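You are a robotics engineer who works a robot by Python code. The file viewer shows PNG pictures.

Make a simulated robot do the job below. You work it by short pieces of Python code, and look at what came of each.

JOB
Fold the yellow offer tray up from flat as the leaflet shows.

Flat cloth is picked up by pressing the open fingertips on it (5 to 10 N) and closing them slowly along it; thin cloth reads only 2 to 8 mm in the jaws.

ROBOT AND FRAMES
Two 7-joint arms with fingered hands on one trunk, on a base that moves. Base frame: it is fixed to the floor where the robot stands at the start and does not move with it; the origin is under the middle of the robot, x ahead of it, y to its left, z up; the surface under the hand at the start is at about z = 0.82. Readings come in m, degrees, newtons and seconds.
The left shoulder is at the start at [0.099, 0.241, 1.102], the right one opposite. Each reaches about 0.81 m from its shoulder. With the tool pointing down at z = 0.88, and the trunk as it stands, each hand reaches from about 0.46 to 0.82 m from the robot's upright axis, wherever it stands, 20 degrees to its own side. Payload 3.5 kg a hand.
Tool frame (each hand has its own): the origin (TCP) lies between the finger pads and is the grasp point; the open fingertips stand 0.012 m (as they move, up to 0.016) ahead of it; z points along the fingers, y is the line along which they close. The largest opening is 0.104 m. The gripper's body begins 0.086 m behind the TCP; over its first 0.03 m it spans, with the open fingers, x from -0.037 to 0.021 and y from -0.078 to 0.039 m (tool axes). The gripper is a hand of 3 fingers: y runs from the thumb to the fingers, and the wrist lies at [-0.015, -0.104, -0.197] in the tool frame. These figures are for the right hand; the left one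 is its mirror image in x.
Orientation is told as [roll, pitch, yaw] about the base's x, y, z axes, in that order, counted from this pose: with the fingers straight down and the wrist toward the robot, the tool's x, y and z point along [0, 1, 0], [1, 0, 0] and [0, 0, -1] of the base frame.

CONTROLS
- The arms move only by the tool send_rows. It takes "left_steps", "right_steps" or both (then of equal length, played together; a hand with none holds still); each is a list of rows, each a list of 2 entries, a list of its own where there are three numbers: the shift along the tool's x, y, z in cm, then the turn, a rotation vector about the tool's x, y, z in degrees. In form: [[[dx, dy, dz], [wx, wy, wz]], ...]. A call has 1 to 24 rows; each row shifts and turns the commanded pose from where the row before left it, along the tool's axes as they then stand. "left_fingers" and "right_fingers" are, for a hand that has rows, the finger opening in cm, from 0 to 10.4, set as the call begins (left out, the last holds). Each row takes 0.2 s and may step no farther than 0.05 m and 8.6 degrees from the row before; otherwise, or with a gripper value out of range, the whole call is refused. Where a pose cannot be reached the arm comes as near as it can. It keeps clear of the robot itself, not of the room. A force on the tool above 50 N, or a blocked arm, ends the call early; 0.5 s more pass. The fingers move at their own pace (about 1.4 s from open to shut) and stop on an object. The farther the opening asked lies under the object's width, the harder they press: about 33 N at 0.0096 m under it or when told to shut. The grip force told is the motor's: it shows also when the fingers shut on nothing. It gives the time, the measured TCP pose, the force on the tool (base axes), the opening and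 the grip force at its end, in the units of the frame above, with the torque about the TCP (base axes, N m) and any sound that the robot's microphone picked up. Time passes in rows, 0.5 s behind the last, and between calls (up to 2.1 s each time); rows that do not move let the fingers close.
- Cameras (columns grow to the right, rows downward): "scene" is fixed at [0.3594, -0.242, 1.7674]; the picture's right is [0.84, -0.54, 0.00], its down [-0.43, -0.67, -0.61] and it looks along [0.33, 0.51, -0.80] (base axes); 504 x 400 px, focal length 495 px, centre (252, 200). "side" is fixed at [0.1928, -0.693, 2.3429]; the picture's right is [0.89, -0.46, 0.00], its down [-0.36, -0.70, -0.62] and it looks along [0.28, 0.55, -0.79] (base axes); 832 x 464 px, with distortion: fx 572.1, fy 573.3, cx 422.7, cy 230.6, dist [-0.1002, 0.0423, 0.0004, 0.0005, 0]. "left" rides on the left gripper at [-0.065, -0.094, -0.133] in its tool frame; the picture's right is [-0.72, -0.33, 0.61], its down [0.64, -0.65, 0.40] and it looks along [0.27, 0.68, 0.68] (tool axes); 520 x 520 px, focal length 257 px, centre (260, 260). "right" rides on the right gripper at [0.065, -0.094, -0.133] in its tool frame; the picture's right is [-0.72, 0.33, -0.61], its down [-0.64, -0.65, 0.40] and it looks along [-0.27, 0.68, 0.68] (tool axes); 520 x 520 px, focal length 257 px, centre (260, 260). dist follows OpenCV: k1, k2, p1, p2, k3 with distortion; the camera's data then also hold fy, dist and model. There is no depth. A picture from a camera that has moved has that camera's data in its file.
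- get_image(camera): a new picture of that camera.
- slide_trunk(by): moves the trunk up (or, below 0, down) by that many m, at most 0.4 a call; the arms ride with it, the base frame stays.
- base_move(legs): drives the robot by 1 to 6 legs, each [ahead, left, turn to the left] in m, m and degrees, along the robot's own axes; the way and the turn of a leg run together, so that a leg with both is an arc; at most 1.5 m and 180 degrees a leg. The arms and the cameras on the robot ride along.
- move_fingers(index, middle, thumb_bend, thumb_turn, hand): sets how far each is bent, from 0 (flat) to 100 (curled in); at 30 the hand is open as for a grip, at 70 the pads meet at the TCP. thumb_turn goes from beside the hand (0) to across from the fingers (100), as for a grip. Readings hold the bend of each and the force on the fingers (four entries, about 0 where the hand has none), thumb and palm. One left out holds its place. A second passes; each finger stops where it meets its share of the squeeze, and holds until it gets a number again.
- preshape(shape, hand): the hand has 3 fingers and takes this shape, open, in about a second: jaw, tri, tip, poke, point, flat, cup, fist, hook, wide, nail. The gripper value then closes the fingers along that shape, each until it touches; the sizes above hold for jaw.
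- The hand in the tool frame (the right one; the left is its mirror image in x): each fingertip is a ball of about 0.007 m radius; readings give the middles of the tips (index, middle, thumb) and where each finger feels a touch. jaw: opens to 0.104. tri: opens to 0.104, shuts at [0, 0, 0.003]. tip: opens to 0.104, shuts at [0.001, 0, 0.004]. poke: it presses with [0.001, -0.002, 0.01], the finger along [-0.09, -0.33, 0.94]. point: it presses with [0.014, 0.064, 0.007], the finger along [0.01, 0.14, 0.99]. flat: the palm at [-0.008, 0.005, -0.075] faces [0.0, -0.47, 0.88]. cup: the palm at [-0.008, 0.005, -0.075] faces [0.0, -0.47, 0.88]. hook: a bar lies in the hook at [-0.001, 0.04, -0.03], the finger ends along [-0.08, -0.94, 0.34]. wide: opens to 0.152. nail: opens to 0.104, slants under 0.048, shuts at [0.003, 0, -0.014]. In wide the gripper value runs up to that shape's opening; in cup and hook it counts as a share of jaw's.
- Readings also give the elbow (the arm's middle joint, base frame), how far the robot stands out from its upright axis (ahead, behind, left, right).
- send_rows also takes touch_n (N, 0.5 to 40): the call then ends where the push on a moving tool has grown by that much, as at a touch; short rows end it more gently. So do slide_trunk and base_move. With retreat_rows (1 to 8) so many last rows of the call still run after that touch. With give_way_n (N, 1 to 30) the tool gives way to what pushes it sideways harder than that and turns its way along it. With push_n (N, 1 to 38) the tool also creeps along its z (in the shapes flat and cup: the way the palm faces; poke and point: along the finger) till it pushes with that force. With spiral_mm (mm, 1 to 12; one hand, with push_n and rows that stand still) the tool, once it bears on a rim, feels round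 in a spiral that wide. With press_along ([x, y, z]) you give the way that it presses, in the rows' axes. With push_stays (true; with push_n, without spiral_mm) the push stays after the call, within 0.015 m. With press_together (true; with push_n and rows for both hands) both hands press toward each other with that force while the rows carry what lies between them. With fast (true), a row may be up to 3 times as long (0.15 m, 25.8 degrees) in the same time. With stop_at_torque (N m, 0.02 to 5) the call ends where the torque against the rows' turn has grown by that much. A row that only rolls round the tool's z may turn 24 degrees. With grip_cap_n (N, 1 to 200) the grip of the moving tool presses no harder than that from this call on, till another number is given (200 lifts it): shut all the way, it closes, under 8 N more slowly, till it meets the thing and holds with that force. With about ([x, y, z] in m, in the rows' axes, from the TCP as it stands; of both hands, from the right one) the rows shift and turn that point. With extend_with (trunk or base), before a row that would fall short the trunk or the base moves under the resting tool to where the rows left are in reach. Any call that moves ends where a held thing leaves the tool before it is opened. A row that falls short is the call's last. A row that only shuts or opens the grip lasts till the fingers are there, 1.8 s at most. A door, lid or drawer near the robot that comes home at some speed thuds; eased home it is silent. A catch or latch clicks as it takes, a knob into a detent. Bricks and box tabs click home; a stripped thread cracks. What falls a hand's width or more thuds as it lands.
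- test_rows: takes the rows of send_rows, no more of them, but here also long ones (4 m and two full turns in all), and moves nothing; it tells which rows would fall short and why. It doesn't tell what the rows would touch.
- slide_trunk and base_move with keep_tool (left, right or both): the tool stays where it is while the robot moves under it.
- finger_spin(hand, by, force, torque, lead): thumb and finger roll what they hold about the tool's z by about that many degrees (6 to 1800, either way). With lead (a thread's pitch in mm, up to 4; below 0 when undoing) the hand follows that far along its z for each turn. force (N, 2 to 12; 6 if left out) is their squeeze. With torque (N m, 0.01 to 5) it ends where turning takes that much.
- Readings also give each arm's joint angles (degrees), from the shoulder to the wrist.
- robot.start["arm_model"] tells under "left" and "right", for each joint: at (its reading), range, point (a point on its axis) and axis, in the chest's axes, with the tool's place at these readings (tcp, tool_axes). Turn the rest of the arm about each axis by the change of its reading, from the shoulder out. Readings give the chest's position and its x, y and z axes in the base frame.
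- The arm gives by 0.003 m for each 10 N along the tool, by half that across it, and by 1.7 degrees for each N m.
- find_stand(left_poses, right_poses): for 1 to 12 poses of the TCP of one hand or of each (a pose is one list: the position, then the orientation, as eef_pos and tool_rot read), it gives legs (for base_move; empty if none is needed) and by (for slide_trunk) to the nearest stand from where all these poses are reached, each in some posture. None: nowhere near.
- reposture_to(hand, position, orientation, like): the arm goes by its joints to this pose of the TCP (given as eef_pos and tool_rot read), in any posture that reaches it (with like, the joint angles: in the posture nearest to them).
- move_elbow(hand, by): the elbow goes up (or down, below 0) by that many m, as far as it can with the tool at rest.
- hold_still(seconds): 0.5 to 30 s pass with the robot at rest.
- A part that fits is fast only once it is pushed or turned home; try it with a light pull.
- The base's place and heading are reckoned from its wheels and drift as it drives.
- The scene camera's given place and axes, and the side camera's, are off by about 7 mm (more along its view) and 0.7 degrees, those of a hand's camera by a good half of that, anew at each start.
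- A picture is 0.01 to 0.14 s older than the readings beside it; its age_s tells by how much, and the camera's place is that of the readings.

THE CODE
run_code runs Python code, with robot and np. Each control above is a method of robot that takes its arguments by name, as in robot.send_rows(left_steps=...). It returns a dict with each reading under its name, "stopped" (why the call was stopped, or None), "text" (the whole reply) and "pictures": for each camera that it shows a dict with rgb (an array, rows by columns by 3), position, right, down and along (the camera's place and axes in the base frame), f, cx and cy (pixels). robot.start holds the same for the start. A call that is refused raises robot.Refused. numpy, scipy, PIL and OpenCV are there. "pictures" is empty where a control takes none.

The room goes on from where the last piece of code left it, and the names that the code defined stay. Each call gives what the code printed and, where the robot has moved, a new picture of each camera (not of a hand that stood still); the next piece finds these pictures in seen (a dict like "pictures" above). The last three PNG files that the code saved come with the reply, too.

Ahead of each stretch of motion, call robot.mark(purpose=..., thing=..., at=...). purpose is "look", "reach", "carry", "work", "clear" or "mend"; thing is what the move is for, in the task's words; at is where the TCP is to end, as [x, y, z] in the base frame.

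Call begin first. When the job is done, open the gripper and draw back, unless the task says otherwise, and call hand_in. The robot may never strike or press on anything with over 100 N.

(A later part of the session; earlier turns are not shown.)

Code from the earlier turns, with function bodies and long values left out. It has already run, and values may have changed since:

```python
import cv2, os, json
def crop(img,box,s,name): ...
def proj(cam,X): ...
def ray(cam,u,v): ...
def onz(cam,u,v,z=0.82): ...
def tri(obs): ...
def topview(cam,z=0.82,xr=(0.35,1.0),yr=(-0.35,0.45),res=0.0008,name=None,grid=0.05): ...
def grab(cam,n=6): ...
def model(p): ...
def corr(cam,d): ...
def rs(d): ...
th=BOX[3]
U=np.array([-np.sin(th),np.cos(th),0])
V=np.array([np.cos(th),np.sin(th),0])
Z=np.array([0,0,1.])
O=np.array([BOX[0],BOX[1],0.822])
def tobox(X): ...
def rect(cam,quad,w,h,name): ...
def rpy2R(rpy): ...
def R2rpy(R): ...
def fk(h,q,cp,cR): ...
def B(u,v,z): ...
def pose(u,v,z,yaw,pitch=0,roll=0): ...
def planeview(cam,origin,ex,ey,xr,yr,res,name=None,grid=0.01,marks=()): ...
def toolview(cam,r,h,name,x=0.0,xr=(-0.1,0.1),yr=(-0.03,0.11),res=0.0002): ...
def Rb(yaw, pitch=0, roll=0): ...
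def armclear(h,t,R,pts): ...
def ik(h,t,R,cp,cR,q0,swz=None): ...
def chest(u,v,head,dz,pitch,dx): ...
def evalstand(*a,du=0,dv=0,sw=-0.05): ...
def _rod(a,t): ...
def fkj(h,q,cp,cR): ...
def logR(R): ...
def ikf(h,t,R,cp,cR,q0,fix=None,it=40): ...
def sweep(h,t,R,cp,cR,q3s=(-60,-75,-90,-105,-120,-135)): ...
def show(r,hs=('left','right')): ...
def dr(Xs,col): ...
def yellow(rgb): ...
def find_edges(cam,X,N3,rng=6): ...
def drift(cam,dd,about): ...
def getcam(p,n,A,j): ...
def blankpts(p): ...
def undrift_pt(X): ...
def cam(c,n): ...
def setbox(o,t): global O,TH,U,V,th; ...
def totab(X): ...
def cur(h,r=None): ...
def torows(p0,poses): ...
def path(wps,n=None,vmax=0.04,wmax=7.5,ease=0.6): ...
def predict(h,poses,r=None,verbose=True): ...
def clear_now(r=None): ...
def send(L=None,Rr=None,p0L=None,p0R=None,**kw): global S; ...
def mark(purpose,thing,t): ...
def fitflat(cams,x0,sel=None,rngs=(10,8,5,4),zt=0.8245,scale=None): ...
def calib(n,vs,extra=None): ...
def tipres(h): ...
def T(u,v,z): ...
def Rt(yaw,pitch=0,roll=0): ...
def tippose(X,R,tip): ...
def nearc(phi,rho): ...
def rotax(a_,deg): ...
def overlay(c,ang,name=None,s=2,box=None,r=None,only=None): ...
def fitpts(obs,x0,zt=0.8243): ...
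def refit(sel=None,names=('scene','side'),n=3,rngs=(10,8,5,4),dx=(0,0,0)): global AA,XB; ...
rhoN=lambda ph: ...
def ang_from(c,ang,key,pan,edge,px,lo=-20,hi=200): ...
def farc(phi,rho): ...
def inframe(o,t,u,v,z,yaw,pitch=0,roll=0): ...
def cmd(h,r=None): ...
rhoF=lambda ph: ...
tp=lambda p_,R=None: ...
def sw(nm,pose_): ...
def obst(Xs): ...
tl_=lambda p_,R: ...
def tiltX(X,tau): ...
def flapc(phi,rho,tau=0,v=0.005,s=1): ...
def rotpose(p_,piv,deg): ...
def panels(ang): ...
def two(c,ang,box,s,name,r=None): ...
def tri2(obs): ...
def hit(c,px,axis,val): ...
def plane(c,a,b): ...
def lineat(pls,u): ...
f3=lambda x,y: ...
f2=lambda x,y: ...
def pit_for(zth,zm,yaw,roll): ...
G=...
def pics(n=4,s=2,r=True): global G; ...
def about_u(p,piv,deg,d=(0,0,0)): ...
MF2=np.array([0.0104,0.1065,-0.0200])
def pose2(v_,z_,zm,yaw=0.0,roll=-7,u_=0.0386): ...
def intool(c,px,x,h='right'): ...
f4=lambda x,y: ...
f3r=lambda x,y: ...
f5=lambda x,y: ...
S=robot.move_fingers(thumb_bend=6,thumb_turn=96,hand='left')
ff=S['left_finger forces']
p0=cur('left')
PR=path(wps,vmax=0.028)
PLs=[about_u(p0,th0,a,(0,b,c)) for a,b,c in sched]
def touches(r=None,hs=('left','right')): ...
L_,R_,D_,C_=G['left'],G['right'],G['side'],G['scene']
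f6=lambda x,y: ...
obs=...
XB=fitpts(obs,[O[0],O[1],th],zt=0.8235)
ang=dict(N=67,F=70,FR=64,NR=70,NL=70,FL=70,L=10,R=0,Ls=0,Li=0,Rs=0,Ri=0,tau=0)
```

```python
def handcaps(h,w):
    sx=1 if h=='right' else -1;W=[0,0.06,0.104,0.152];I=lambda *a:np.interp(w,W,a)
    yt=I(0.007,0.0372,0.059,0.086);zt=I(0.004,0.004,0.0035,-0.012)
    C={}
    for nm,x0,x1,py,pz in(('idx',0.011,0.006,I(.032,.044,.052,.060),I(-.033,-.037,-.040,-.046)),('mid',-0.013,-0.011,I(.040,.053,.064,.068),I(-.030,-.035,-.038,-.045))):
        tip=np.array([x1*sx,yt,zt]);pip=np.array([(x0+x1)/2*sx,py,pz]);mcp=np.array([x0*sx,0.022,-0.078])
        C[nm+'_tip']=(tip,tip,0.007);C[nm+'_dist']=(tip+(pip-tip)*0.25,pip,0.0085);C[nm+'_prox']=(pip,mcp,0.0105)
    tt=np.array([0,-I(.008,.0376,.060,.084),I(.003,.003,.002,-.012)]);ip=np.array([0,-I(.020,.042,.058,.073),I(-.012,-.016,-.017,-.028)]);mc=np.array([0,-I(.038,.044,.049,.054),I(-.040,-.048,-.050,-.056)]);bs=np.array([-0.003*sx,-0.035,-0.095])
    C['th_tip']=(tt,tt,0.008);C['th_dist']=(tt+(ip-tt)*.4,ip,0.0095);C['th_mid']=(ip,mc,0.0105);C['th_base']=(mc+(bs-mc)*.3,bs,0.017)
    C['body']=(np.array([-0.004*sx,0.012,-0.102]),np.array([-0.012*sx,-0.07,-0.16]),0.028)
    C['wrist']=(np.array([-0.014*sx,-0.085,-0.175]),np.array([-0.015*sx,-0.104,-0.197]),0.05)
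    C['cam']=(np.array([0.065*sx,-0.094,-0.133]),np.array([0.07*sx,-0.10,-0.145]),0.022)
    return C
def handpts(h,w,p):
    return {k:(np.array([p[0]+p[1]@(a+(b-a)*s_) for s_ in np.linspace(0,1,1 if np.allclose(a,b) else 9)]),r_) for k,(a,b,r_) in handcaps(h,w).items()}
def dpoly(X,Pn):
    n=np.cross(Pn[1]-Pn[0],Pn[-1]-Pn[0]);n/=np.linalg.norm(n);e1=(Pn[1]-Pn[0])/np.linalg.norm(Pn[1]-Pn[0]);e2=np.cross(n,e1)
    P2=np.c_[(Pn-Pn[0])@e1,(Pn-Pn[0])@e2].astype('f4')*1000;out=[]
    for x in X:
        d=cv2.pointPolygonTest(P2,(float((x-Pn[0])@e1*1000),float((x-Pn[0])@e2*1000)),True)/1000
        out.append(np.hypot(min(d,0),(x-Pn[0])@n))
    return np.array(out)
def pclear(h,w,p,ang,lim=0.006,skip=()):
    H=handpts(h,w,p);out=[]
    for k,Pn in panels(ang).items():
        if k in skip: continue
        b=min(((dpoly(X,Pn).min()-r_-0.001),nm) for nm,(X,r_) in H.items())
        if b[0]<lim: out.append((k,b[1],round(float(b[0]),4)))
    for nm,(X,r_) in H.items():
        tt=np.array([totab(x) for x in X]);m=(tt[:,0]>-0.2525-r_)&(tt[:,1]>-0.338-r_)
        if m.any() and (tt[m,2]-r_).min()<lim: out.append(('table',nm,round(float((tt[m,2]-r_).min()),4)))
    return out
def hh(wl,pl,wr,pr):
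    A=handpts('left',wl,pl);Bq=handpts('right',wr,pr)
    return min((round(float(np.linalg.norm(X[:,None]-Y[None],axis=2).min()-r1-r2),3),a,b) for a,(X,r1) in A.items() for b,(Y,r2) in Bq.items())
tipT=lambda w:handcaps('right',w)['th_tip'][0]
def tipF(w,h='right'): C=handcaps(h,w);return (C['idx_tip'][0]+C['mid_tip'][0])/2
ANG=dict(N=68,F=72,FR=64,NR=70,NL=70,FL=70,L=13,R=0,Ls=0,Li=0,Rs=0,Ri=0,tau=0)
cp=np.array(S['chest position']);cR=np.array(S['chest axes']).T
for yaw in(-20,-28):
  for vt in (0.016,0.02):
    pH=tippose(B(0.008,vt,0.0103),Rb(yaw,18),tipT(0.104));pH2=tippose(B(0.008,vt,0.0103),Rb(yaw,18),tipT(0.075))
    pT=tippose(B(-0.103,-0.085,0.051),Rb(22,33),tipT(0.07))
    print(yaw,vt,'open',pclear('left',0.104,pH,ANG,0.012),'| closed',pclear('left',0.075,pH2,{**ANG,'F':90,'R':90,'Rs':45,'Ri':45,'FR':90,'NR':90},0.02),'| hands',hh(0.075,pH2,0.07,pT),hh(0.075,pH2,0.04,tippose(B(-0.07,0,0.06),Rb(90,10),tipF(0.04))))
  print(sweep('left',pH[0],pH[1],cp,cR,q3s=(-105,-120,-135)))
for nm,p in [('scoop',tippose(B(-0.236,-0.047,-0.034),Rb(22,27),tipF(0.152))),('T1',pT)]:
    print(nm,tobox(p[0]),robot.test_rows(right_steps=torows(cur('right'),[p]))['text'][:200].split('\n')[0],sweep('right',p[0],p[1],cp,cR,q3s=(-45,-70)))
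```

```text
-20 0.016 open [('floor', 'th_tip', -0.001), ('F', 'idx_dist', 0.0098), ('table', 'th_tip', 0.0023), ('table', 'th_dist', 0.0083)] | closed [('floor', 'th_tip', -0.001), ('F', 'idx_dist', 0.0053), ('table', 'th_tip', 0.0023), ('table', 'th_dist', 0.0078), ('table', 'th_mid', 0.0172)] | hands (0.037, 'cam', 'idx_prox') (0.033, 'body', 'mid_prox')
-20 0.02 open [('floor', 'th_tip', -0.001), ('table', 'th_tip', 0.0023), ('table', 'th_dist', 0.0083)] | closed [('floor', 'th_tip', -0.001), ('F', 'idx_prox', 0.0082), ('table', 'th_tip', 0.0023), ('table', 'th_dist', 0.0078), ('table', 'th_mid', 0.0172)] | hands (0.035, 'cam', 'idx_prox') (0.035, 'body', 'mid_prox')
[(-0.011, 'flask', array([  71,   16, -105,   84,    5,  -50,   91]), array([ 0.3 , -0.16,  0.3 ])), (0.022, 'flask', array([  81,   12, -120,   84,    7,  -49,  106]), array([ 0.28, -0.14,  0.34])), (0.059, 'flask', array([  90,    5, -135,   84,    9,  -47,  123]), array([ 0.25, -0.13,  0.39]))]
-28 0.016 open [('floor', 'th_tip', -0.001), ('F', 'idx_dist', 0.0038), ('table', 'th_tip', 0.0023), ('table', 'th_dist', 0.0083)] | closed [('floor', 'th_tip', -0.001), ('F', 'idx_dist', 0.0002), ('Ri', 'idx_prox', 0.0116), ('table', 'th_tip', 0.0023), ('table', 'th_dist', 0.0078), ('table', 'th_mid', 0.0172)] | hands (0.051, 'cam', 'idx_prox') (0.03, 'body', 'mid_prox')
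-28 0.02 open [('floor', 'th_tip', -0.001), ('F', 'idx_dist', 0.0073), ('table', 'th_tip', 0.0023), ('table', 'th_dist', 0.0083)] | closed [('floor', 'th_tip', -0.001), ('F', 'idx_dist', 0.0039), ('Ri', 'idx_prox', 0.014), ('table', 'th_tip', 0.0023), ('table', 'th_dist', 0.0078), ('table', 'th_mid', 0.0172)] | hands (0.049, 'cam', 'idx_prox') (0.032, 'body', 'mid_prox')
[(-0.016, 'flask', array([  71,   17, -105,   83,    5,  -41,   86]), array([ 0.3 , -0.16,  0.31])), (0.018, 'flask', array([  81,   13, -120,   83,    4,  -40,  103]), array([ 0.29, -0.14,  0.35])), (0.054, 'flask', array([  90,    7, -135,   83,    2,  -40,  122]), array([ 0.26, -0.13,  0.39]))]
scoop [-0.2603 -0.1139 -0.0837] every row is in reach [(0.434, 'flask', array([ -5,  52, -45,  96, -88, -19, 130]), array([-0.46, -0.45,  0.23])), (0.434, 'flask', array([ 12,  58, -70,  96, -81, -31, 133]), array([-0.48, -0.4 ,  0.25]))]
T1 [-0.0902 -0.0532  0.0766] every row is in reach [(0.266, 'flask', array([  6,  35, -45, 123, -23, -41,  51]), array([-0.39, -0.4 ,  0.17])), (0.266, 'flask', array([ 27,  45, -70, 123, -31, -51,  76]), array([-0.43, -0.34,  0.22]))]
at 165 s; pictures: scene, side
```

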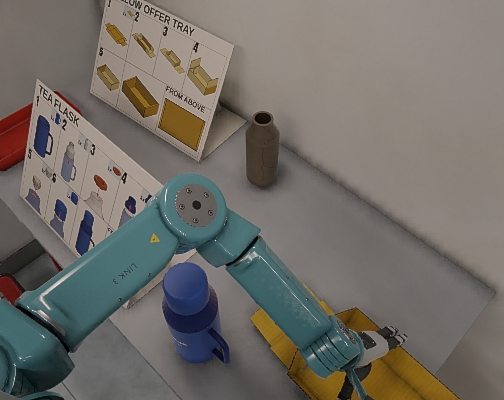

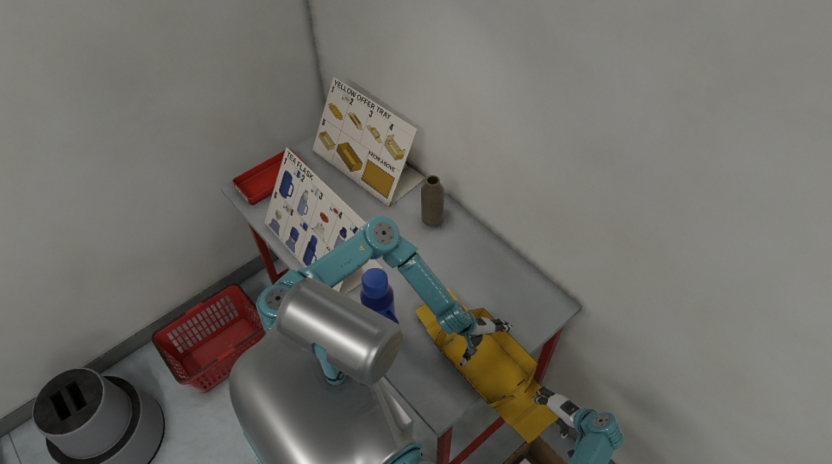

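```python
def flapframe(phi,a,b,s=-1):
    # inner wall: hinge point (box), direction along it, outward normal
    d=lambda x:np.array([s*np.cos(np.radians(x)),0,np.sin(np.radians(x))])
    H=np.array([s*0.1180,0,0.0015])+0.0635*d(phi)+0.006*d(phi+a);x=phi+a+b
    return H,d(x),-d(x+90)
def contact_pose(h,w,R,phi,beta,r,v,s=-1,pen=0.0,a=None):
    a=beta/2 if a is None else a
    H,d,n=flapframe(phi,a,beta-a,s);Hb=B(*H);db=d[0]*U+d[2]*Z;nb=n[0]*U+n[2]*Z
    p=tippose(Hb+db*r+V*v+nb*0.02,R,tipF(w,h));Hp=handpts(h,w,p)
    poly=np.array([Hb+V*.068,Hb+V*.066+db*.062,Hb-V*.066+db*.062,Hb-V*.068])
    for _ in range(4):
        Hp=handpts(h,w,p);g=min((dpoly(X,poly).min()-r_,k) for k,(X,r_) in Hp.items() if k[:3] in('idx','mid'))
        p=(p[0]-nb*(g[0]-0.0025+pen),R)
    return p,g[1]
seq=[]
p=tippose(B(-0.240,-0.030,-0.026),Rb(60,22),tipF(0.152));seq.append(('pre',0.152,p))
for phi,psi,pit,v in [(0,60,22,-0.03),(15,58,22,-0.031),(30,54,22,-0.034),(45,48,22,-0.038),(60,42,22,-0.042),(72,36,22,-0.045)]:
    p,k=contact_pose('right',0.152,Rb(psi,pit),phi,0,0.043,v);seq.append((f'phi{phi} {k}',0.152,p))
for phi,be,psi,pit,v in [(85,0,28,28,-0.048),(90,20,24,31,-0.048),(90,45,22,33,-0.048),(90,65,22,33,-0.048),(90,72,22,31,-0.02),(90,95,23,17,-0.012),(90,112,24,7,-0.008),(90,112,50,8,-0.03),(90,115,70,8,-0.015),(90,118,90,8,0)]:
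    p,k=contact_pose('right',0.07,Rb(psi,pit),phi,be,0.043,v);seq.append((f'phi{phi} b{be} {k}',0.07,p))
q=np.array(S['right_joint angles']);prev=cur('right')
for nm,w,p in seq:
    for pp in path([prev,p],vmax=0.02): q,e,pts=ikf('right',pp[0],pp[1],cp,cR,q)
    prev=p;print(nm,'F',tobox(p[0]+p[1]@tipF(w)),'th',tobox(p[0]+p[1]@tipT(w)),np.round(q),round(e,4),'elbow',np.round(tobox(pts[3]),2))
```

```text
pre F [-0.24  -0.03  -0.026] th [-0.3753 -0.111  -0.0897] [  13.   48.  -33.   69.  127.  -48. -103.] 0.0 elbow [-0.45 -0.38  0.23]
phi0 idx_prox F [-0.2305 -0.03   -0.0309] th [-0.3658 -0.111  -0.0946] [  13.   47.  -33.   69.  126.  -46. -103.] 0.0 elbow [-0.45 -0.38  0.22]
phi15 idx_dist F [-0.2323 -0.031   0.0095] th [-0.3647 -0.1166 -0.0542] [ 10.  54. -32.  82. 127. -40. -95.] 0.0 elbow [-0.48 -0.39  0.25]
phi30 idx_dist F [-0.2238 -0.034   0.0433] th [-0.3498 -0.1287 -0.0204] [  6.  61. -32.  95. 126. -30. -86.] 0.0 elbow [-0.5  -0.41  0.28]
phi45 idx_dist F [-0.2077 -0.038   0.0709] th [-0.3231 -0.1453  0.0072] [  6.  69. -39. 108. 120. -13. -72.] 0.0001 elbow [-0.51 -0.41  0.31]
phi60 idx_tip F [-0.1872 -0.042   0.0914] th [-0.2908 -0.1608  0.0278] [ 45.  77. -88. 119. 132.  10. -73.] 0.0001 elbow [-0.53 -0.37  0.36]
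phi72 idx_tip F [-0.168  -0.045   0.1035] th [-0.2586 -0.174   0.0399] [ 53.  75. -98. 127. 147.  25. -86.] 0.0 elbow [-0.52 -0.36  0.36]
phi85 b0 idx_dist F [-0.1457 -0.048   0.112 ] th [-0.1789 -0.1158  0.0732] [ 53.  66. -97. 133. 151.  44. -88.] 0.0 elbow [-0.5  -0.32  0.33]
phi90 b20 idx_tip F [-0.118  -0.048   0.1171] th [-0.1456 -0.116   0.0743] [ 50.  59. -96. 133. 148.  56. -88.] 0.0 elbow [-0.48 -0.31  0.3 ]
phi90 b45 idx_tip F [-0.096  -0.048   0.1116] th [-0.1205 -0.1155  0.0663] [ 47.  52. -96. 131. 144.  62. -87.] 0.0 elbow [-0.46 -0.3   0.28]
phi90 b65 idx_tip F [-0.0812 -0.048   0.0999] th [-0.1058 -0.1155  0.0546] [ 46.  49. -97. 128. 143.  63. -88.] 0.0002 elbow [-0.45 -0.29  0.26]
phi90 b72 idx_tip F [-0.0773 -0.02    0.0945] th [-0.1024 -0.0889  0.0517] [ 50.  47. -95. 124. 150.  60. -89.] 0.0 elbow [-0.44 -0.27  0.27]
phi90 b95 mid_tip F [-0.0699 -0.012   0.0754] th [-0.0994 -0.088   0.0517] [  98.   25. -147.  122.  164.   64.  -47.] 0.0192 elbow [-0.35 -0.15  0.42]
phi90 b112 mid_tip F [-0.0685 -0.008   0.0638] th [-0.1005 -0.0861  0.0545] [ 100.   28. -147.  119.  164.   50.  -47.] 0.041 elbow [-0.37 -0.16  0.43]
phi90 b112 mid_tip F [-0.0688 -0.03    0.063 ] th [-0.1317 -0.086   0.0522] [ 105.   31. -147.  116.  164.   26.  -64.] 0.003 elbow [-0.38 -0.17  0.46]
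phi90 b115 mid_tip F [-0.0694 -0.015   0.0598] th [-0.1477 -0.0461  0.0491] [  99.   37. -136.  100.  150.   -5.  -69.] 0.0 elbow [-0.4  -0.18  0.43]
phi90 b118 mid_tip F [-0.0704 -0.      0.0563] th [-0.1546 -0.0025  0.0456] [  88.   34. -119.   79.  148.  -36.  -87.] 0.0 elbow [-0.39 -0.17  0.39]
at 165 s; pictures: none, as the robot has not moved
```

```python
def runseq(seq,q=None,prev=None,h='right'):
    q=np.array(q if q is not None else S[h+'_joint angles']);prev=prev or cur(h)
    for nm,w,p in seq:
        m=999
        for pp in path([prev,p],vmax=0.02): q,e,pts=ikf(h,pp[0],pp[1],cp,cR,q);m=min(m,abs(q[5]))
        prev=p;print(nm,'F',tobox(p[0]+p[1]@tipF(w,h)),'th',tobox(p[0]+p[1]@tipT(w)),np.round(q),round(e,4),'min q6',round(m),'elbow',np.round(tobox(pts[3]),2))
seq=[('pre',0.152,tippose(B(-0.240,-0.030,-0.026),Rb(62,20),tipF(0.152)))]
for phi,psi,pit,v in [(0,62,20,-0.03),(20,64,18,-0.031),(45,64,10,-0.038),(70,60,2,-0.045)]:
    p,k=contact_pose('right',0.152,Rb(psi,pit),phi,0,0.043,v);seq.append((f'phi{phi} {k}',0.152,p))
for phi,be,psi,pit,v in [(85,0,48,6,-0.048),(90,5,34,8,-0.048),(90,20,22,14,-0.048),(90,45,20,27,-0.048),(90,65,21,33,-0.048),(90,72,22,31,-0.02),(90,95,23,17,-0.012),(90,112,24,7,-0.008),(90,112,50,8,-0.03),(90,115,70,8,-0.015),(90,118,90,8,0)]:
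    p,k=contact_pose('right',0.07,Rb(psi,pit),phi,be,0.043,v);seq.append((f'phi{phi} b{be} {k}',0.07,p))
runseq(seq)
```

```text
pre F [-0.24  -0.03  -0.026] th [-0.3799 -0.1072 -0.0841] [  16.   49.  -35.   69.  125.  -48. -101.] 0.0 min q6 48 elbow [-0.46 -0.37  0.23]
phi0 idx_prox F [-0.2305 -0.03   -0.032 ] th [-0.3704 -0.1072 -0.0901] [  16.   48.  -35.   69.  124.  -47. -101.] 0.0 min q6 47 elbow [-0.45 -0.37  0.23]
phi20 idx_dist F [-0.2307 -0.031   0.0208] th [-0.3749 -0.1041 -0.0317] [ 17.  57. -37.  82. 122. -45. -90.] 0.0 min q6 45 elbow [-0.48 -0.37  0.26]
phi45 idx_dist F [-0.2077 -0.038   0.0709] th [-0.357  -0.1136  0.0414] [ 25.  68. -45. 102. 106. -40. -61.] 0.0 min q6 40 elbow [-0.51 -0.37  0.32]
phi70 idx_tip F [-0.1692 -0.045   0.1026] th [-0.315  -0.1321  0.0967] [ 35.  69. -50. 117.  80. -46. -24.] 0.0 min q6 39 elbow [-0.51 -0.35  0.33]
phi85 b0 idx_dist F [-0.1466 -0.048   0.1119] th [-0.2078 -0.1064  0.1042] [ 35.  60. -49. 126.  54. -50.   9.] 0.0 min q6 45 elbow [-0.49 -0.33  0.3 ]
phi90 b5 idx_dist F [-0.1313 -0.048   0.1153] th [-0.1762 -0.1192  0.1046] [ 29.  54. -48. 133.  32. -60.  32.] 0.0001 min q6 54 elbow [-0.47 -0.34  0.26]
phi90 b20 idx_tip F [-0.1181 -0.048   0.1171] th [-0.1468 -0.1255  0.0977] [ 21.  46. -48. 137.   8. -68.  46.] 0.0 min q6 64 elbow [-0.44 -0.35  0.22]
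phi90 b45 idx_tip F [-0.096  -0.048   0.1117] th [-0.1197 -0.1204  0.0741] [  9.  41. -49. 134. -18. -55.  53.] 0.0001 min q6 55 elbow [-0.42 -0.39  0.2 ]
phi90 b65 idx_tip F [-0.0812 -0.048   0.0999] th [-0.1046 -0.1159  0.0546] [  4.  38. -49. 128. -30. -46.  58.] 0.0 min q6 46 elbow [-0.41 -0.42  0.18]
phi90 b72 idx_tip F [-0.0773 -0.02    0.0945] th [-0.1024 -0.0889  0.0517] [ 11.  37. -50. 124. -22. -46.  55.] 0.0 min q6 46 elbow [-0.41 -0.39  0.18]
phi90 b95 mid_tip F [-0.0699 -0.012   0.0754] th [-0.0994 -0.088   0.0517] [ 24.  36. -55. 123.  -0. -60.  46.] 0.0 min q6 53 elbow [-0.4  -0.33  0.2 ]
phi90 b112 mid_tip F [-0.0685 -0.008   0.0638] th [-0.1005 -0.0861  0.0545] [ 31.  34. -56. 119.  13. -69.  41.] 0.0 min q6 64 elbow [-0.39 -0.3   0.2 ]
phi90 b112 mid_tip F [-0.0688 -0.03    0.063 ] th [-0.1317 -0.086   0.0522] [ 39.  46. -62. 116.  42. -47.  13.] 0.0 min q6 47 elbow [-0.44 -0.29  0.25]
phi90 b115 mid_tip F [-0.0694 -0.015   0.0598] th [-0.1477 -0.0461  0.0491] [ 52.  45. -69. 100.  79. -42. -29.] 0.0 min q6 41 elbow [-0.43 -0.25  0.28]
phi90 b118 mid_tip F [-0.0704 -0.      0.0563] th [-0.1546 -0.0025  0.0456] [ 57.  36. -67.  79. 102. -58. -66.] 0.0 min q6 44 elbow [-0.39 -0.22  0.28]
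at 165 s; pictures: none, as the robot has not moved
```

```python
RH=Rb(-20,14)
pH=tippose(B(0.008,0.015,0.0103),RH,tipT(0.104))
print('open',pclear('left',0.104,pH,ANG,0.015),'F tip',tobox(pH[0]+RH@tipF(0.104,'left')))
for w in (0.08,0.07,0.065): print(w,pclear('left',w,tippose(B(0.008,0.015,0.0103),RH,tipT(w)),{**ANG,'F':90},0.01))
p0=cur('left');pHov=(pH[0]+Z*0.02,RH)
PLs=path([p0,(B(0.02,0.03,0.062),Rb(-7,2,-5)),pHov],n=10);o=predict('left',PLs+[pH]);print([round(k[0],3) for k in o])
for t_,R_2 in PLs: print('mid',tobox(t_+R_2@MF2),'th',tobox(t_+R_2@np.array([-0.016,-0.079,-0.01])))
pR=cur('right');pe=seq[0][2]
PR=path([pR,(B(-0.292,-0.012,0.024),Rb(76,13)),(B(-0.322,-0.050,-0.002),Rb(67,17)),(B(-0.322,-0.066,-0.045),Rb(63,19)),pe],n=10)
for p in PR: print(tobox(p[0]+p[1]@tipF(0.104)),pclear('right',0.104,p,ANG,0.012))
print(pclear('right',0.152,pe,ANG,0.012),robot.test_rows(right_steps=torows(pR,PR),left_steps=torows(p0,PLs))['text'][:40])
print(np.abs(np.array(torows(pR,PR))).max(0),np.abs(np.array(torows(p0,PLs))).max(0))
```

```text
open [('floor', 'th_tip', -0.001), ('F', 'idx_dist', 0.0095), ('table', 'th_tip', 0.0023), ('table', 'th_dist', 0.0084)] F tip [-0.0293  0.1247  0.0376]
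0.08 [('floor', 'th_tip', -0.001), ('F', 'idx_prox', 0.0069), ('table', 'th_tip', 0.0023), ('table', 'th_dist', 0.008)]
0.07 [('floor', 'th_tip', -0.001), ('F', 'idx_prox', 0.0013), ('table', 'th_tip', 0.0023), ('table', 'th_dist', 0.0079)]
0.065 [('floor', 'th_tip', -0.001), ('F', 'idx_prox', -0.0014), ('table', 'th_tip', 0.0023), ('table', 'th_dist', 0.0078)]
left rows 11 min clear 0.042 flask at 10 max ik err 0.0002 end q [  85.    9. -125.   82.   14.  -46.  108.] elbow [ 0.085  -0.2195  0.3647]
[0.064, 0.067, 0.069, 0.069, 0.068, 0.066, 0.065, 0.061, 0.058, 0.054, 0.042]
mid [0.0356 0.12   0.0541] th [ 0.0179 -0.0664  0.0656]
mid [0.0318 0.1244 0.0642] th [ 0.0174 -0.0626  0.0691]
mid [0.0265 0.1298 0.0752] th [ 0.0165 -0.0576  0.0718]
mid [0.0197 0.136  0.0843] th [ 0.0149 -0.0511  0.0709]
mid [0.0098 0.1428 0.0893] th [ 0.0135 -0.0435  0.0668]
mid [-0.0012  0.1493  0.0933] th [ 0.0112 -0.0353  0.062 ]
mid [-0.0119  0.1548  0.0953] th [ 0.0083 -0.0276  0.0562]
mid [-0.0213  0.1592  0.0954] th [ 0.0054 -0.0208  0.0498]
mid [-0.029   0.1626  0.0941] th [ 0.0027 -0.0153  0.0436]
mid [-0.0357  0.1654  0.0919] th [ 0.0003 -0.0105  0.0373]
[-0.1902  0.0267  0.0333] []
[-0.2048  0.0211  0.0338] []
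[-0.2216  0.0131  0.034 ] []
[-0.2394  0.0023  0.0336] []
[-0.2594 -0.0131  0.0253] []
[-0.2702 -0.0258  0.011 ] [('Ri', 'idx_tip', 0.0099)]
[-0.2716 -0.0343 -0.0093] [('Ri', 'idx_dist', 0.0116)]
[-0.2724 -0.0379 -0.0278] []
[-0.2673 -0.0389 -0.0402] []
[-0.2577 -0.0394 -0.0498] [('Ri', 'mid_prox', 0.0109)]
[('Ri', 'idx_dist', 0.0045)] every row is in reach
left fingertips at
[[1.4133 2.4281 1.9101]
 [1.8853 1.1004 4.1067]] [[0.4393 0.9044 0.6516]
 [2.8099 0.7461 2.8696]]
at 165 s; pictures: scene, side
```

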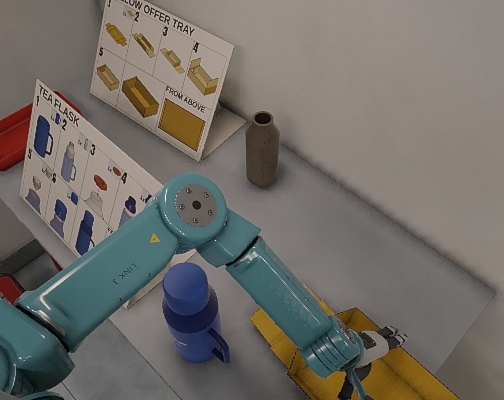

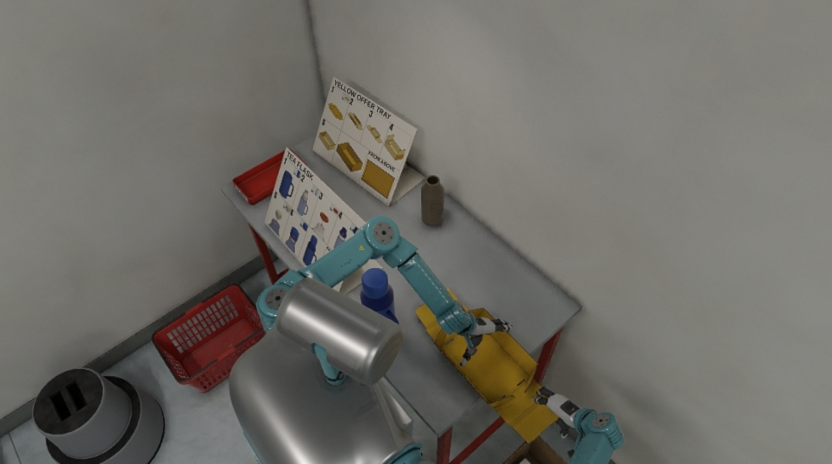

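```python
RH=Rb(-20,18);pH=tippose(B(0.008,0.014,0.0103),RH,tipT(0.104));pHov=(pH[0]+Z*0.02,RH)
print('open',pclear('left',0.104,pH,ANG,0.015))
PLs=path([p0,(B(0.02,0.03,0.064),Rb(-7,3,-5)),pHov],n=10);o=predict('left',PLs+[pH])
mark('reach','right end wall of the yellow offer tray',PR[-1][0])
send(L=PLs,Rr=PR);show(S);clear_now()
```

```text
open [('floor', 'th_tip', -0.001), ('F', 'idx_dist', 0.008), ('table', 'th_tip', 0.0023), ('table', 'th_dist', 0.0083)]
left rows 11 min clear 0.033 flask at 10 max ik err 0.0002 end q [  84.   10. -125.   85.    7.  -49.  112.] elbow [ 0.0913 -0.221   0.3595]
t 167.6 stopped: None | sound: []
left tcp [-0.0115  0.0658  0.0524] rot [-0.1, -18.1, -8.7] F(uvz) [ 0.7 -0.3  0.1] w 0.1572 bend [0.0, 0.0, 11.0, 91.0] ff [0.0, 0.1, 0.0, 0.0, 0.1, 0.1]
   tips [[-0.0518, 0.1406, 0.1052], [-0.0341, 0.1593, 0.104], [0.0057, -0.0049, 0.0339]] q [85.6, 12.0, -122.6, 89.1, 9.2, -51.4, 108.8]
right tcp [-0.3065 -0.0696 -0.0665] rot [0.0, -20.0, 73.4] F(uvz) [ 0.2  0.4 -0.5] w 0.104 bend [30.0, 30.0, 33.0, 98.0] ff [0.0, 0.1, 0.0, 0.0, 0.0, 0.1]
   tips [[-0.2544, -0.0495, -0.0486], [-0.2605, -0.0338, -0.0501], [-0.3555, -0.0958, -0.0888]] q [15.5, 49.3, -34.8, 69.3, 125.1, -48.5, -101.6]
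chest [0.2247, -0.2115, 1.2573] [0.9779, 0.1886, -0.0901] robot [0.1937, -0.2151, 10.7] out [0.651, 0.24, 0.35, 0.534] trunk [-0.352, 0.402]
left clear {'flask': 0.039} elbow [ 0.1013 -0.2203  0.3689]
right clear {} elbow [-0.6277 -0.4881  0.2318]
at 168 s; pictures: scene, right, left, side
```

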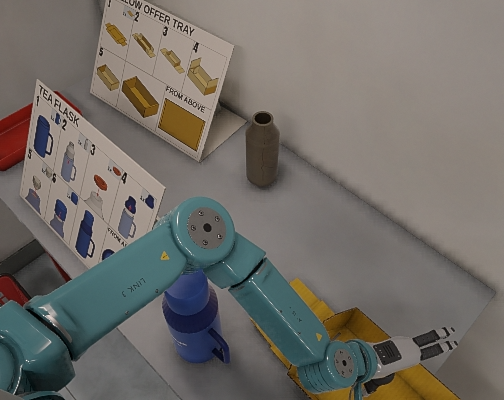

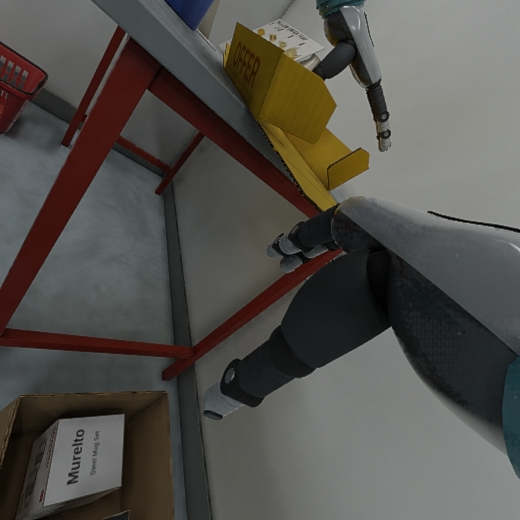

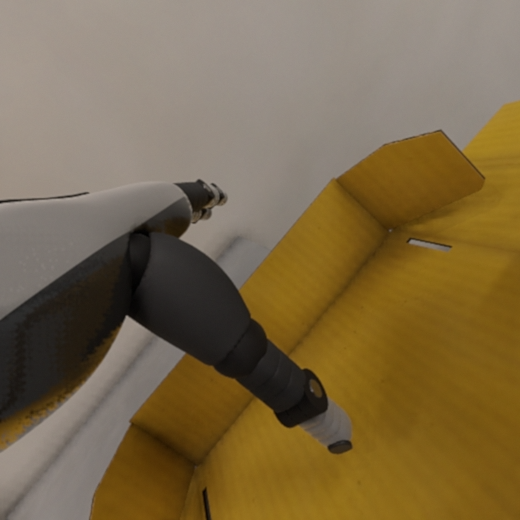

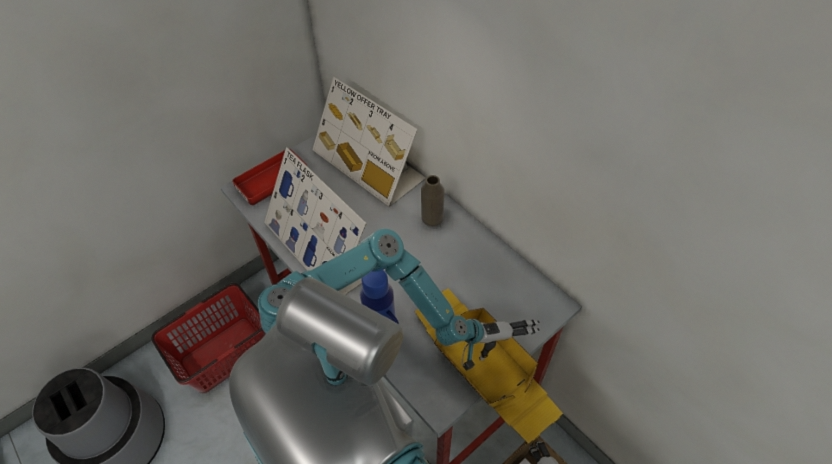

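```python
p0=cur('left');hd=RH@np.array([0,1,0]);hd[2]=0;hd/=np.linalg.norm(hd)
PLs=[(pH[0]+Z*a-hd*b,RH) for a,b in [(0.016,0),(0.010,0),(0.004,0),(-0.002,0.001),(-0.007,0.003),(-0.011,0.005)]]
mark('reach','floor of the yellow offer tray',pH[0])
send(L=PLs,left_fingers=10.4);PL=PLs[-1];show(S,['left']);touches(hs=['left']);clear_now()
if S['stopped'] is None and S['left_contact_force'][2]>8:
    mark('reach','right end wall of the yellow offer tray',cur('right')[0])
    S=robot.preshape(shape='wide',hand='right');show(S);touches()
pics()
```

```text
t 169.3 stopped: None | sound: []
left tcp [-0.0109  0.0647  0.0269] rot [-0.4, -17.2, -8.6] F(uvz) [-0.1  2.1 15.3] w 0.0984 bend [30.0, 30.0, 34.0, 98.0] ff [0.4, 0.0, 0.0, 0.1, 15.7, 0.0]
   tips [[-0.037, 0.1166, 0.0415], [-0.0199, 0.1225, 0.0397], [0.009, 0.0132, 0.0073]] q [79.7, 12.2, -119.1, 84.5, 6.9, -49.4, 105.5]
chest [0.2225, -0.2117, 1.2583] [0.978, 0.1886, -0.0885] robot [0.1937, -0.2151, 10.7] out [0.618, 0.24, 0.352, 0.534] trunk [-0.352, 0.402]
left touch [[-0.032, 0.095, 0.0589], None, [0.0071, 0.0058, 0.0007]] tool tips [[-0.007, 0.0594, 0.0032], [0.0111, 0.0587, 0.0047], [0.0014, -0.0585, 0.0024]] [[-0.0097, 0.0435, -0.02], None, [-0.0029, -0.0665, 0.0069]]
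left clear {'flask': 0.017} elbow [ 0.1029 -0.2272  0.3431]
right clear {} elbow [-0.6222 -0.4871  0.2324]
t 170.2 stopped: None | sound: []
left tcp [-0.0105  0.0651  0.0263] rot [-0.2, -17.5, -8.7] F(uvz) [ 1.   3.5 13.5] w 0.0998 bend [30.0, 30.0, 12.0, 99.0] ff [0.3, 0.1, 0.1, 0.0, 13.3, 0.0]
   tips [[-0.0353, 0.1163, 0.041], [-0.0196, 0.1229, 0.0394], [0.0082, 0.0139, 0.0078]] q [79.5, 12.2, -119.2, 84.2, 6.5, -49.4, 105.6]
right tcp [-0.307  -0.0698 -0.0661] rot [-0.1, -20.0, 73.4] F(uvz) [-0.7 -1.2  0.9] w 0.1494 bend [15.0, 17.0, 0.0, 100.0] ff [0.0, 0.8, 0.1, 0.0, 0.0, 0.0]
   tips [[-0.2401, -0.0414, -0.0263], [-0.248, -0.0262, -0.0284], [-0.3803, -0.1073, -0.0807]] q [15.6, 49.1, -34.8, 69.0, 125.0, -48.6, -101.7]
chest [0.2229, -0.2118, 1.2582] [0.978, 0.1886, -0.0889] robot [0.1937, -0.2151, 10.7] out [0.619, 0.24, 0.352, 0.534] trunk [-0.352, 0.402]
left touch [[-0.0304, 0.0949, 0.0592], None, [0.0078, 0.0081, 0.0008]] tool tips [[-0.0059, 0.0584, 0.003], [0.0111, 0.0587, 0.0047], [0.0002, -0.0575, 0.0013]] [[-0.0087, 0.0431, -0.0209], None, [-0.0021, -0.0647, 0.0063]]
right touch [None, [-0.2501, -0.0313, 0.0024], None] tool tips [[0.006, 0.0817, -0.0126], [-0.0111, 0.081, -0.0106], [-0.001, -0.0824, -0.0144]] [None, [-0.0076, 0.0876, -0.041], None]
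at 170 s; pictures: scene, right, left, side, c.png, d.png
```

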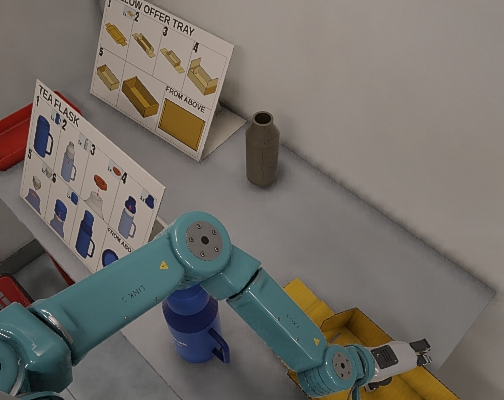

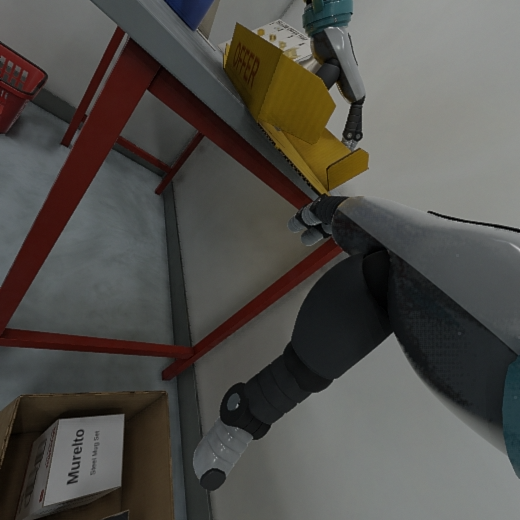

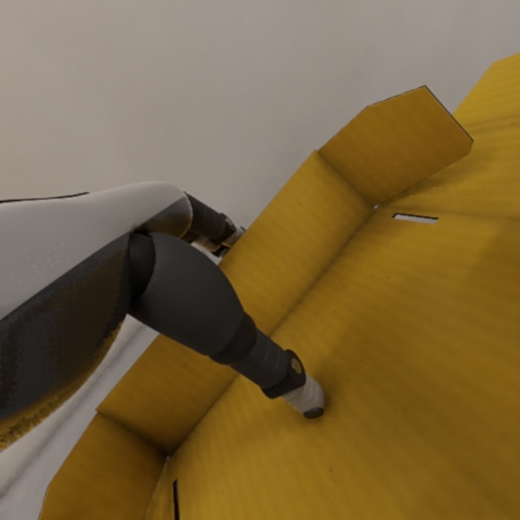

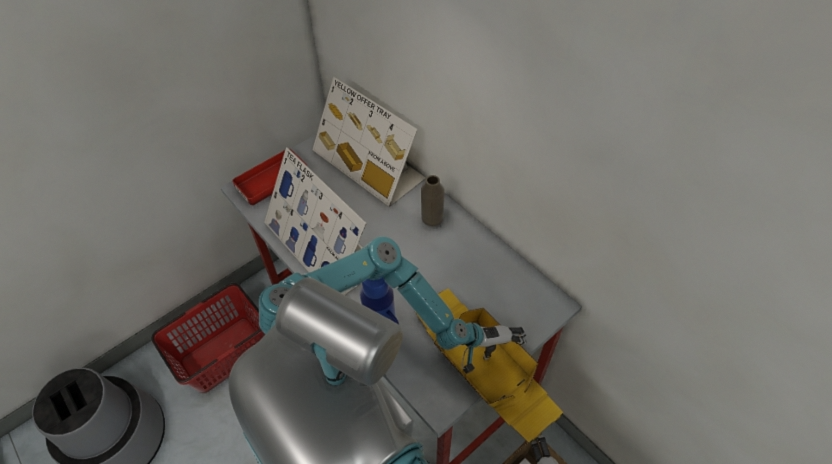

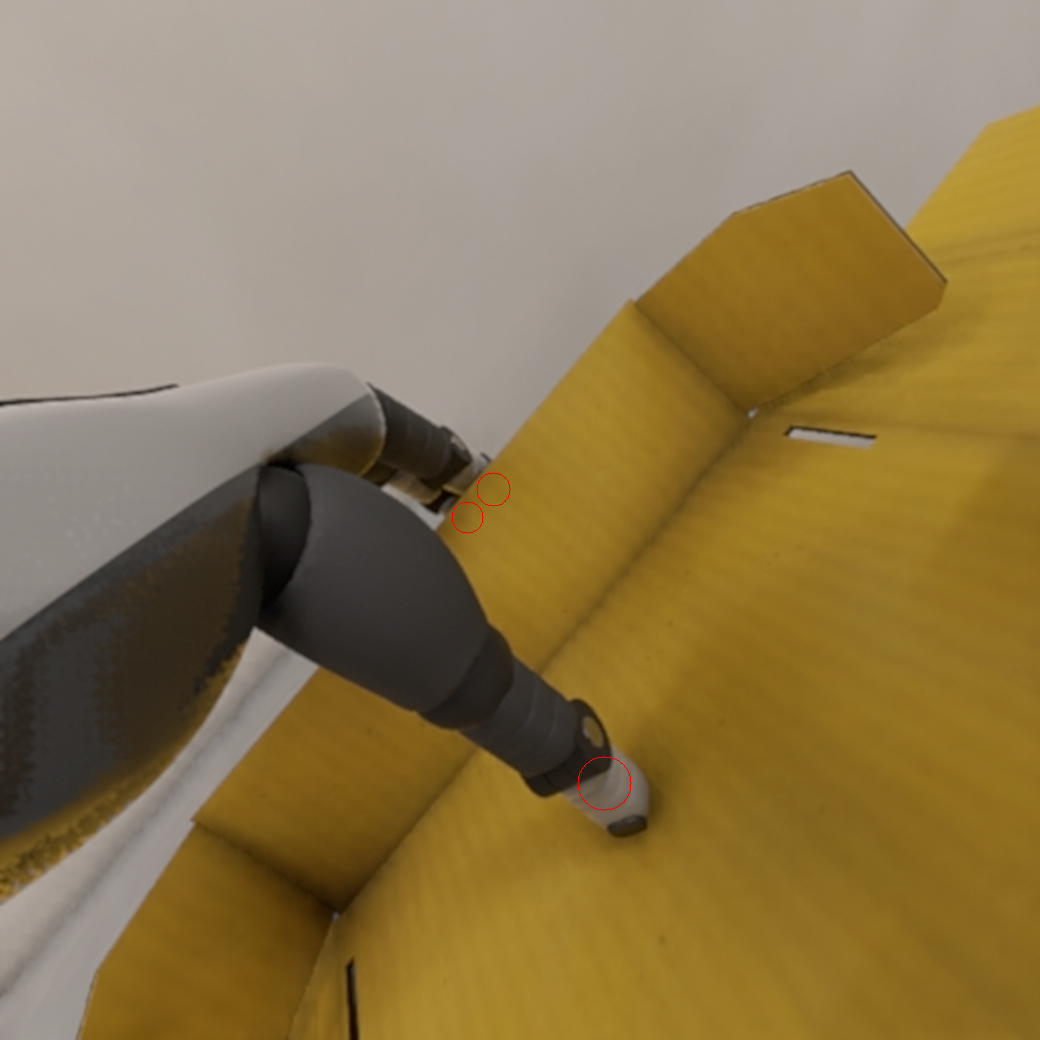

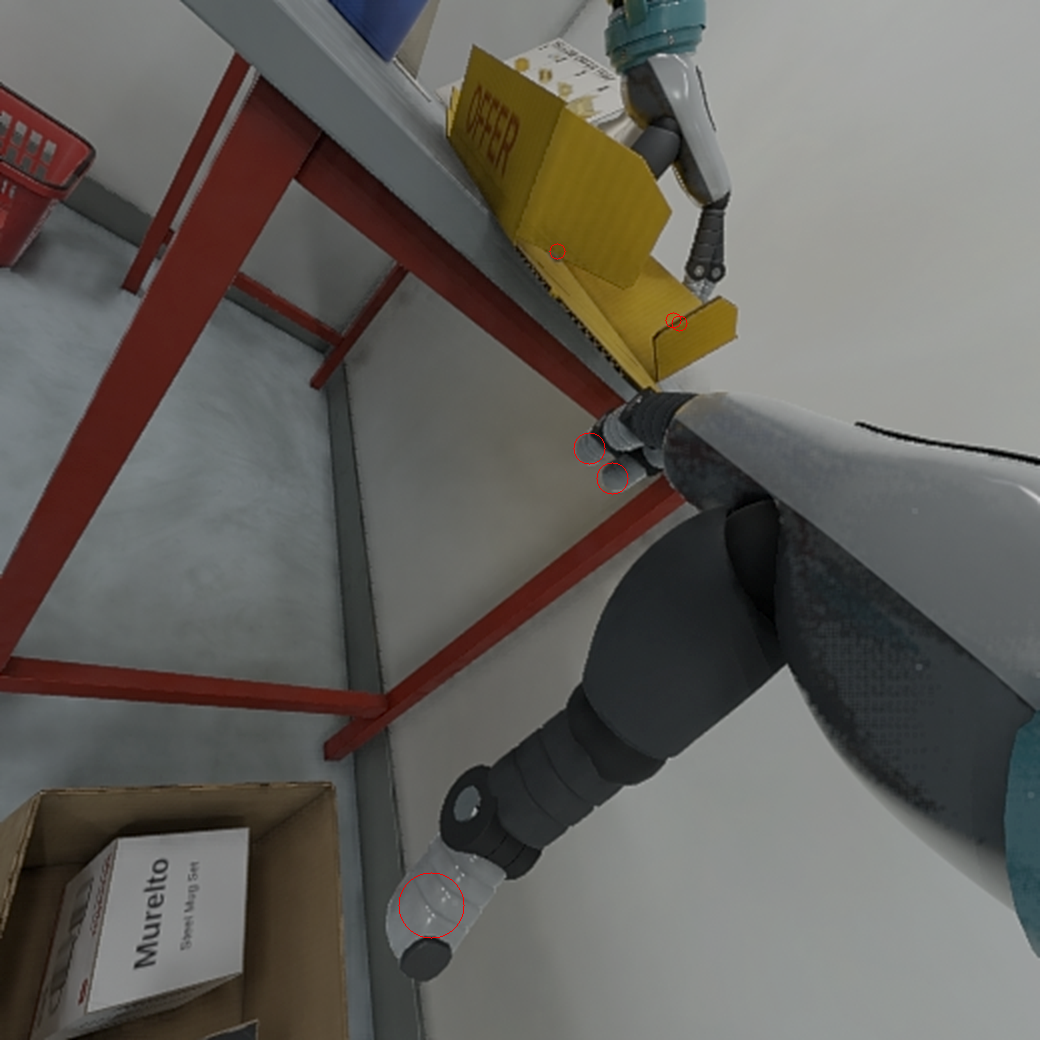

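```python
mark('mend','left elbow clear of the flask',cur('left')[0])
S=robot.move_elbow(hand='left',by=0.035);show(S);clear_now();touches()
pics(6);R_=G['right'];D_=G['side']
overlay(R_,None,'d.png',s=10,box=(275,170,365,260),r=S)
overlay(G['left'],ANG,'c.png',s=2,r=S)
```

```text
t 171.4 stopped: None | sound: []
left tcp [-0.0099  0.0655  0.0261] rot [-0.2, -17.5, -8.7] F(uvz) [ 0.3  3.2 11.2] w 0.0999 bend [30.0, 30.0, 12.0, 97.0] ff [0.1, 0.0, 0.0, 0.0, 11.4, 0.0]
   tips [[-0.0346, 0.1167, 0.0408], [-0.0189, 0.1233, 0.0392], [0.0081, 0.0115, 0.007]] q [87.0, 7.3, -130.6, 84.5, 8.3, -48.3, 117.8]
right tcp [-0.3059 -0.0697 -0.0669] rot [-0.1, -20.0, 73.4] F(uvz) [-0.4  0.  -0.1] w 0.1521 bend [14.0, 16.0, 0.0, 100.0] ff [0.0, 0.4, 0.0, 0.0, 0.0, 0.0]
   tips [[-0.2388, -0.0411, -0.026], [-0.2466, -0.0259, -0.025], [-0.3804, -0.1083, -0.0811]] q [15.5, 49.4, -34.8, 69.5, 125.0, -48.4, -101.4]
chest [0.2248, -0.211, 1.2569] [0.9779, 0.1887, -0.0898] robot [0.1937, -0.2151, 10.7] out [0.619, 0.24, 0.328, 0.534] trunk [-0.352, 0.402]
left clear {'flask': 0.045} elbow [ 0.0791 -0.216   0.3679]
right clear {} elbow [-0.6258 -0.4882  0.2326]
left touch [None, None, [0.0073, 0.0048, 0.0012]] tool tips [[-0.0059, 0.0584, 0.003], [0.0111, 0.0587, 0.0047], [-0.0014, -0.06, 0.0011]] [None, None, [-0.0044, -0.0675, 0.0048]]
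right touch [] tool tips [[0.0059, 0.0823, -0.0136], [-0.0112, 0.0828, -0.0144], [-0.0005, -0.0837, -0.0153]] []
at 172 s; pictures: scene, side, d.png, c.png
```

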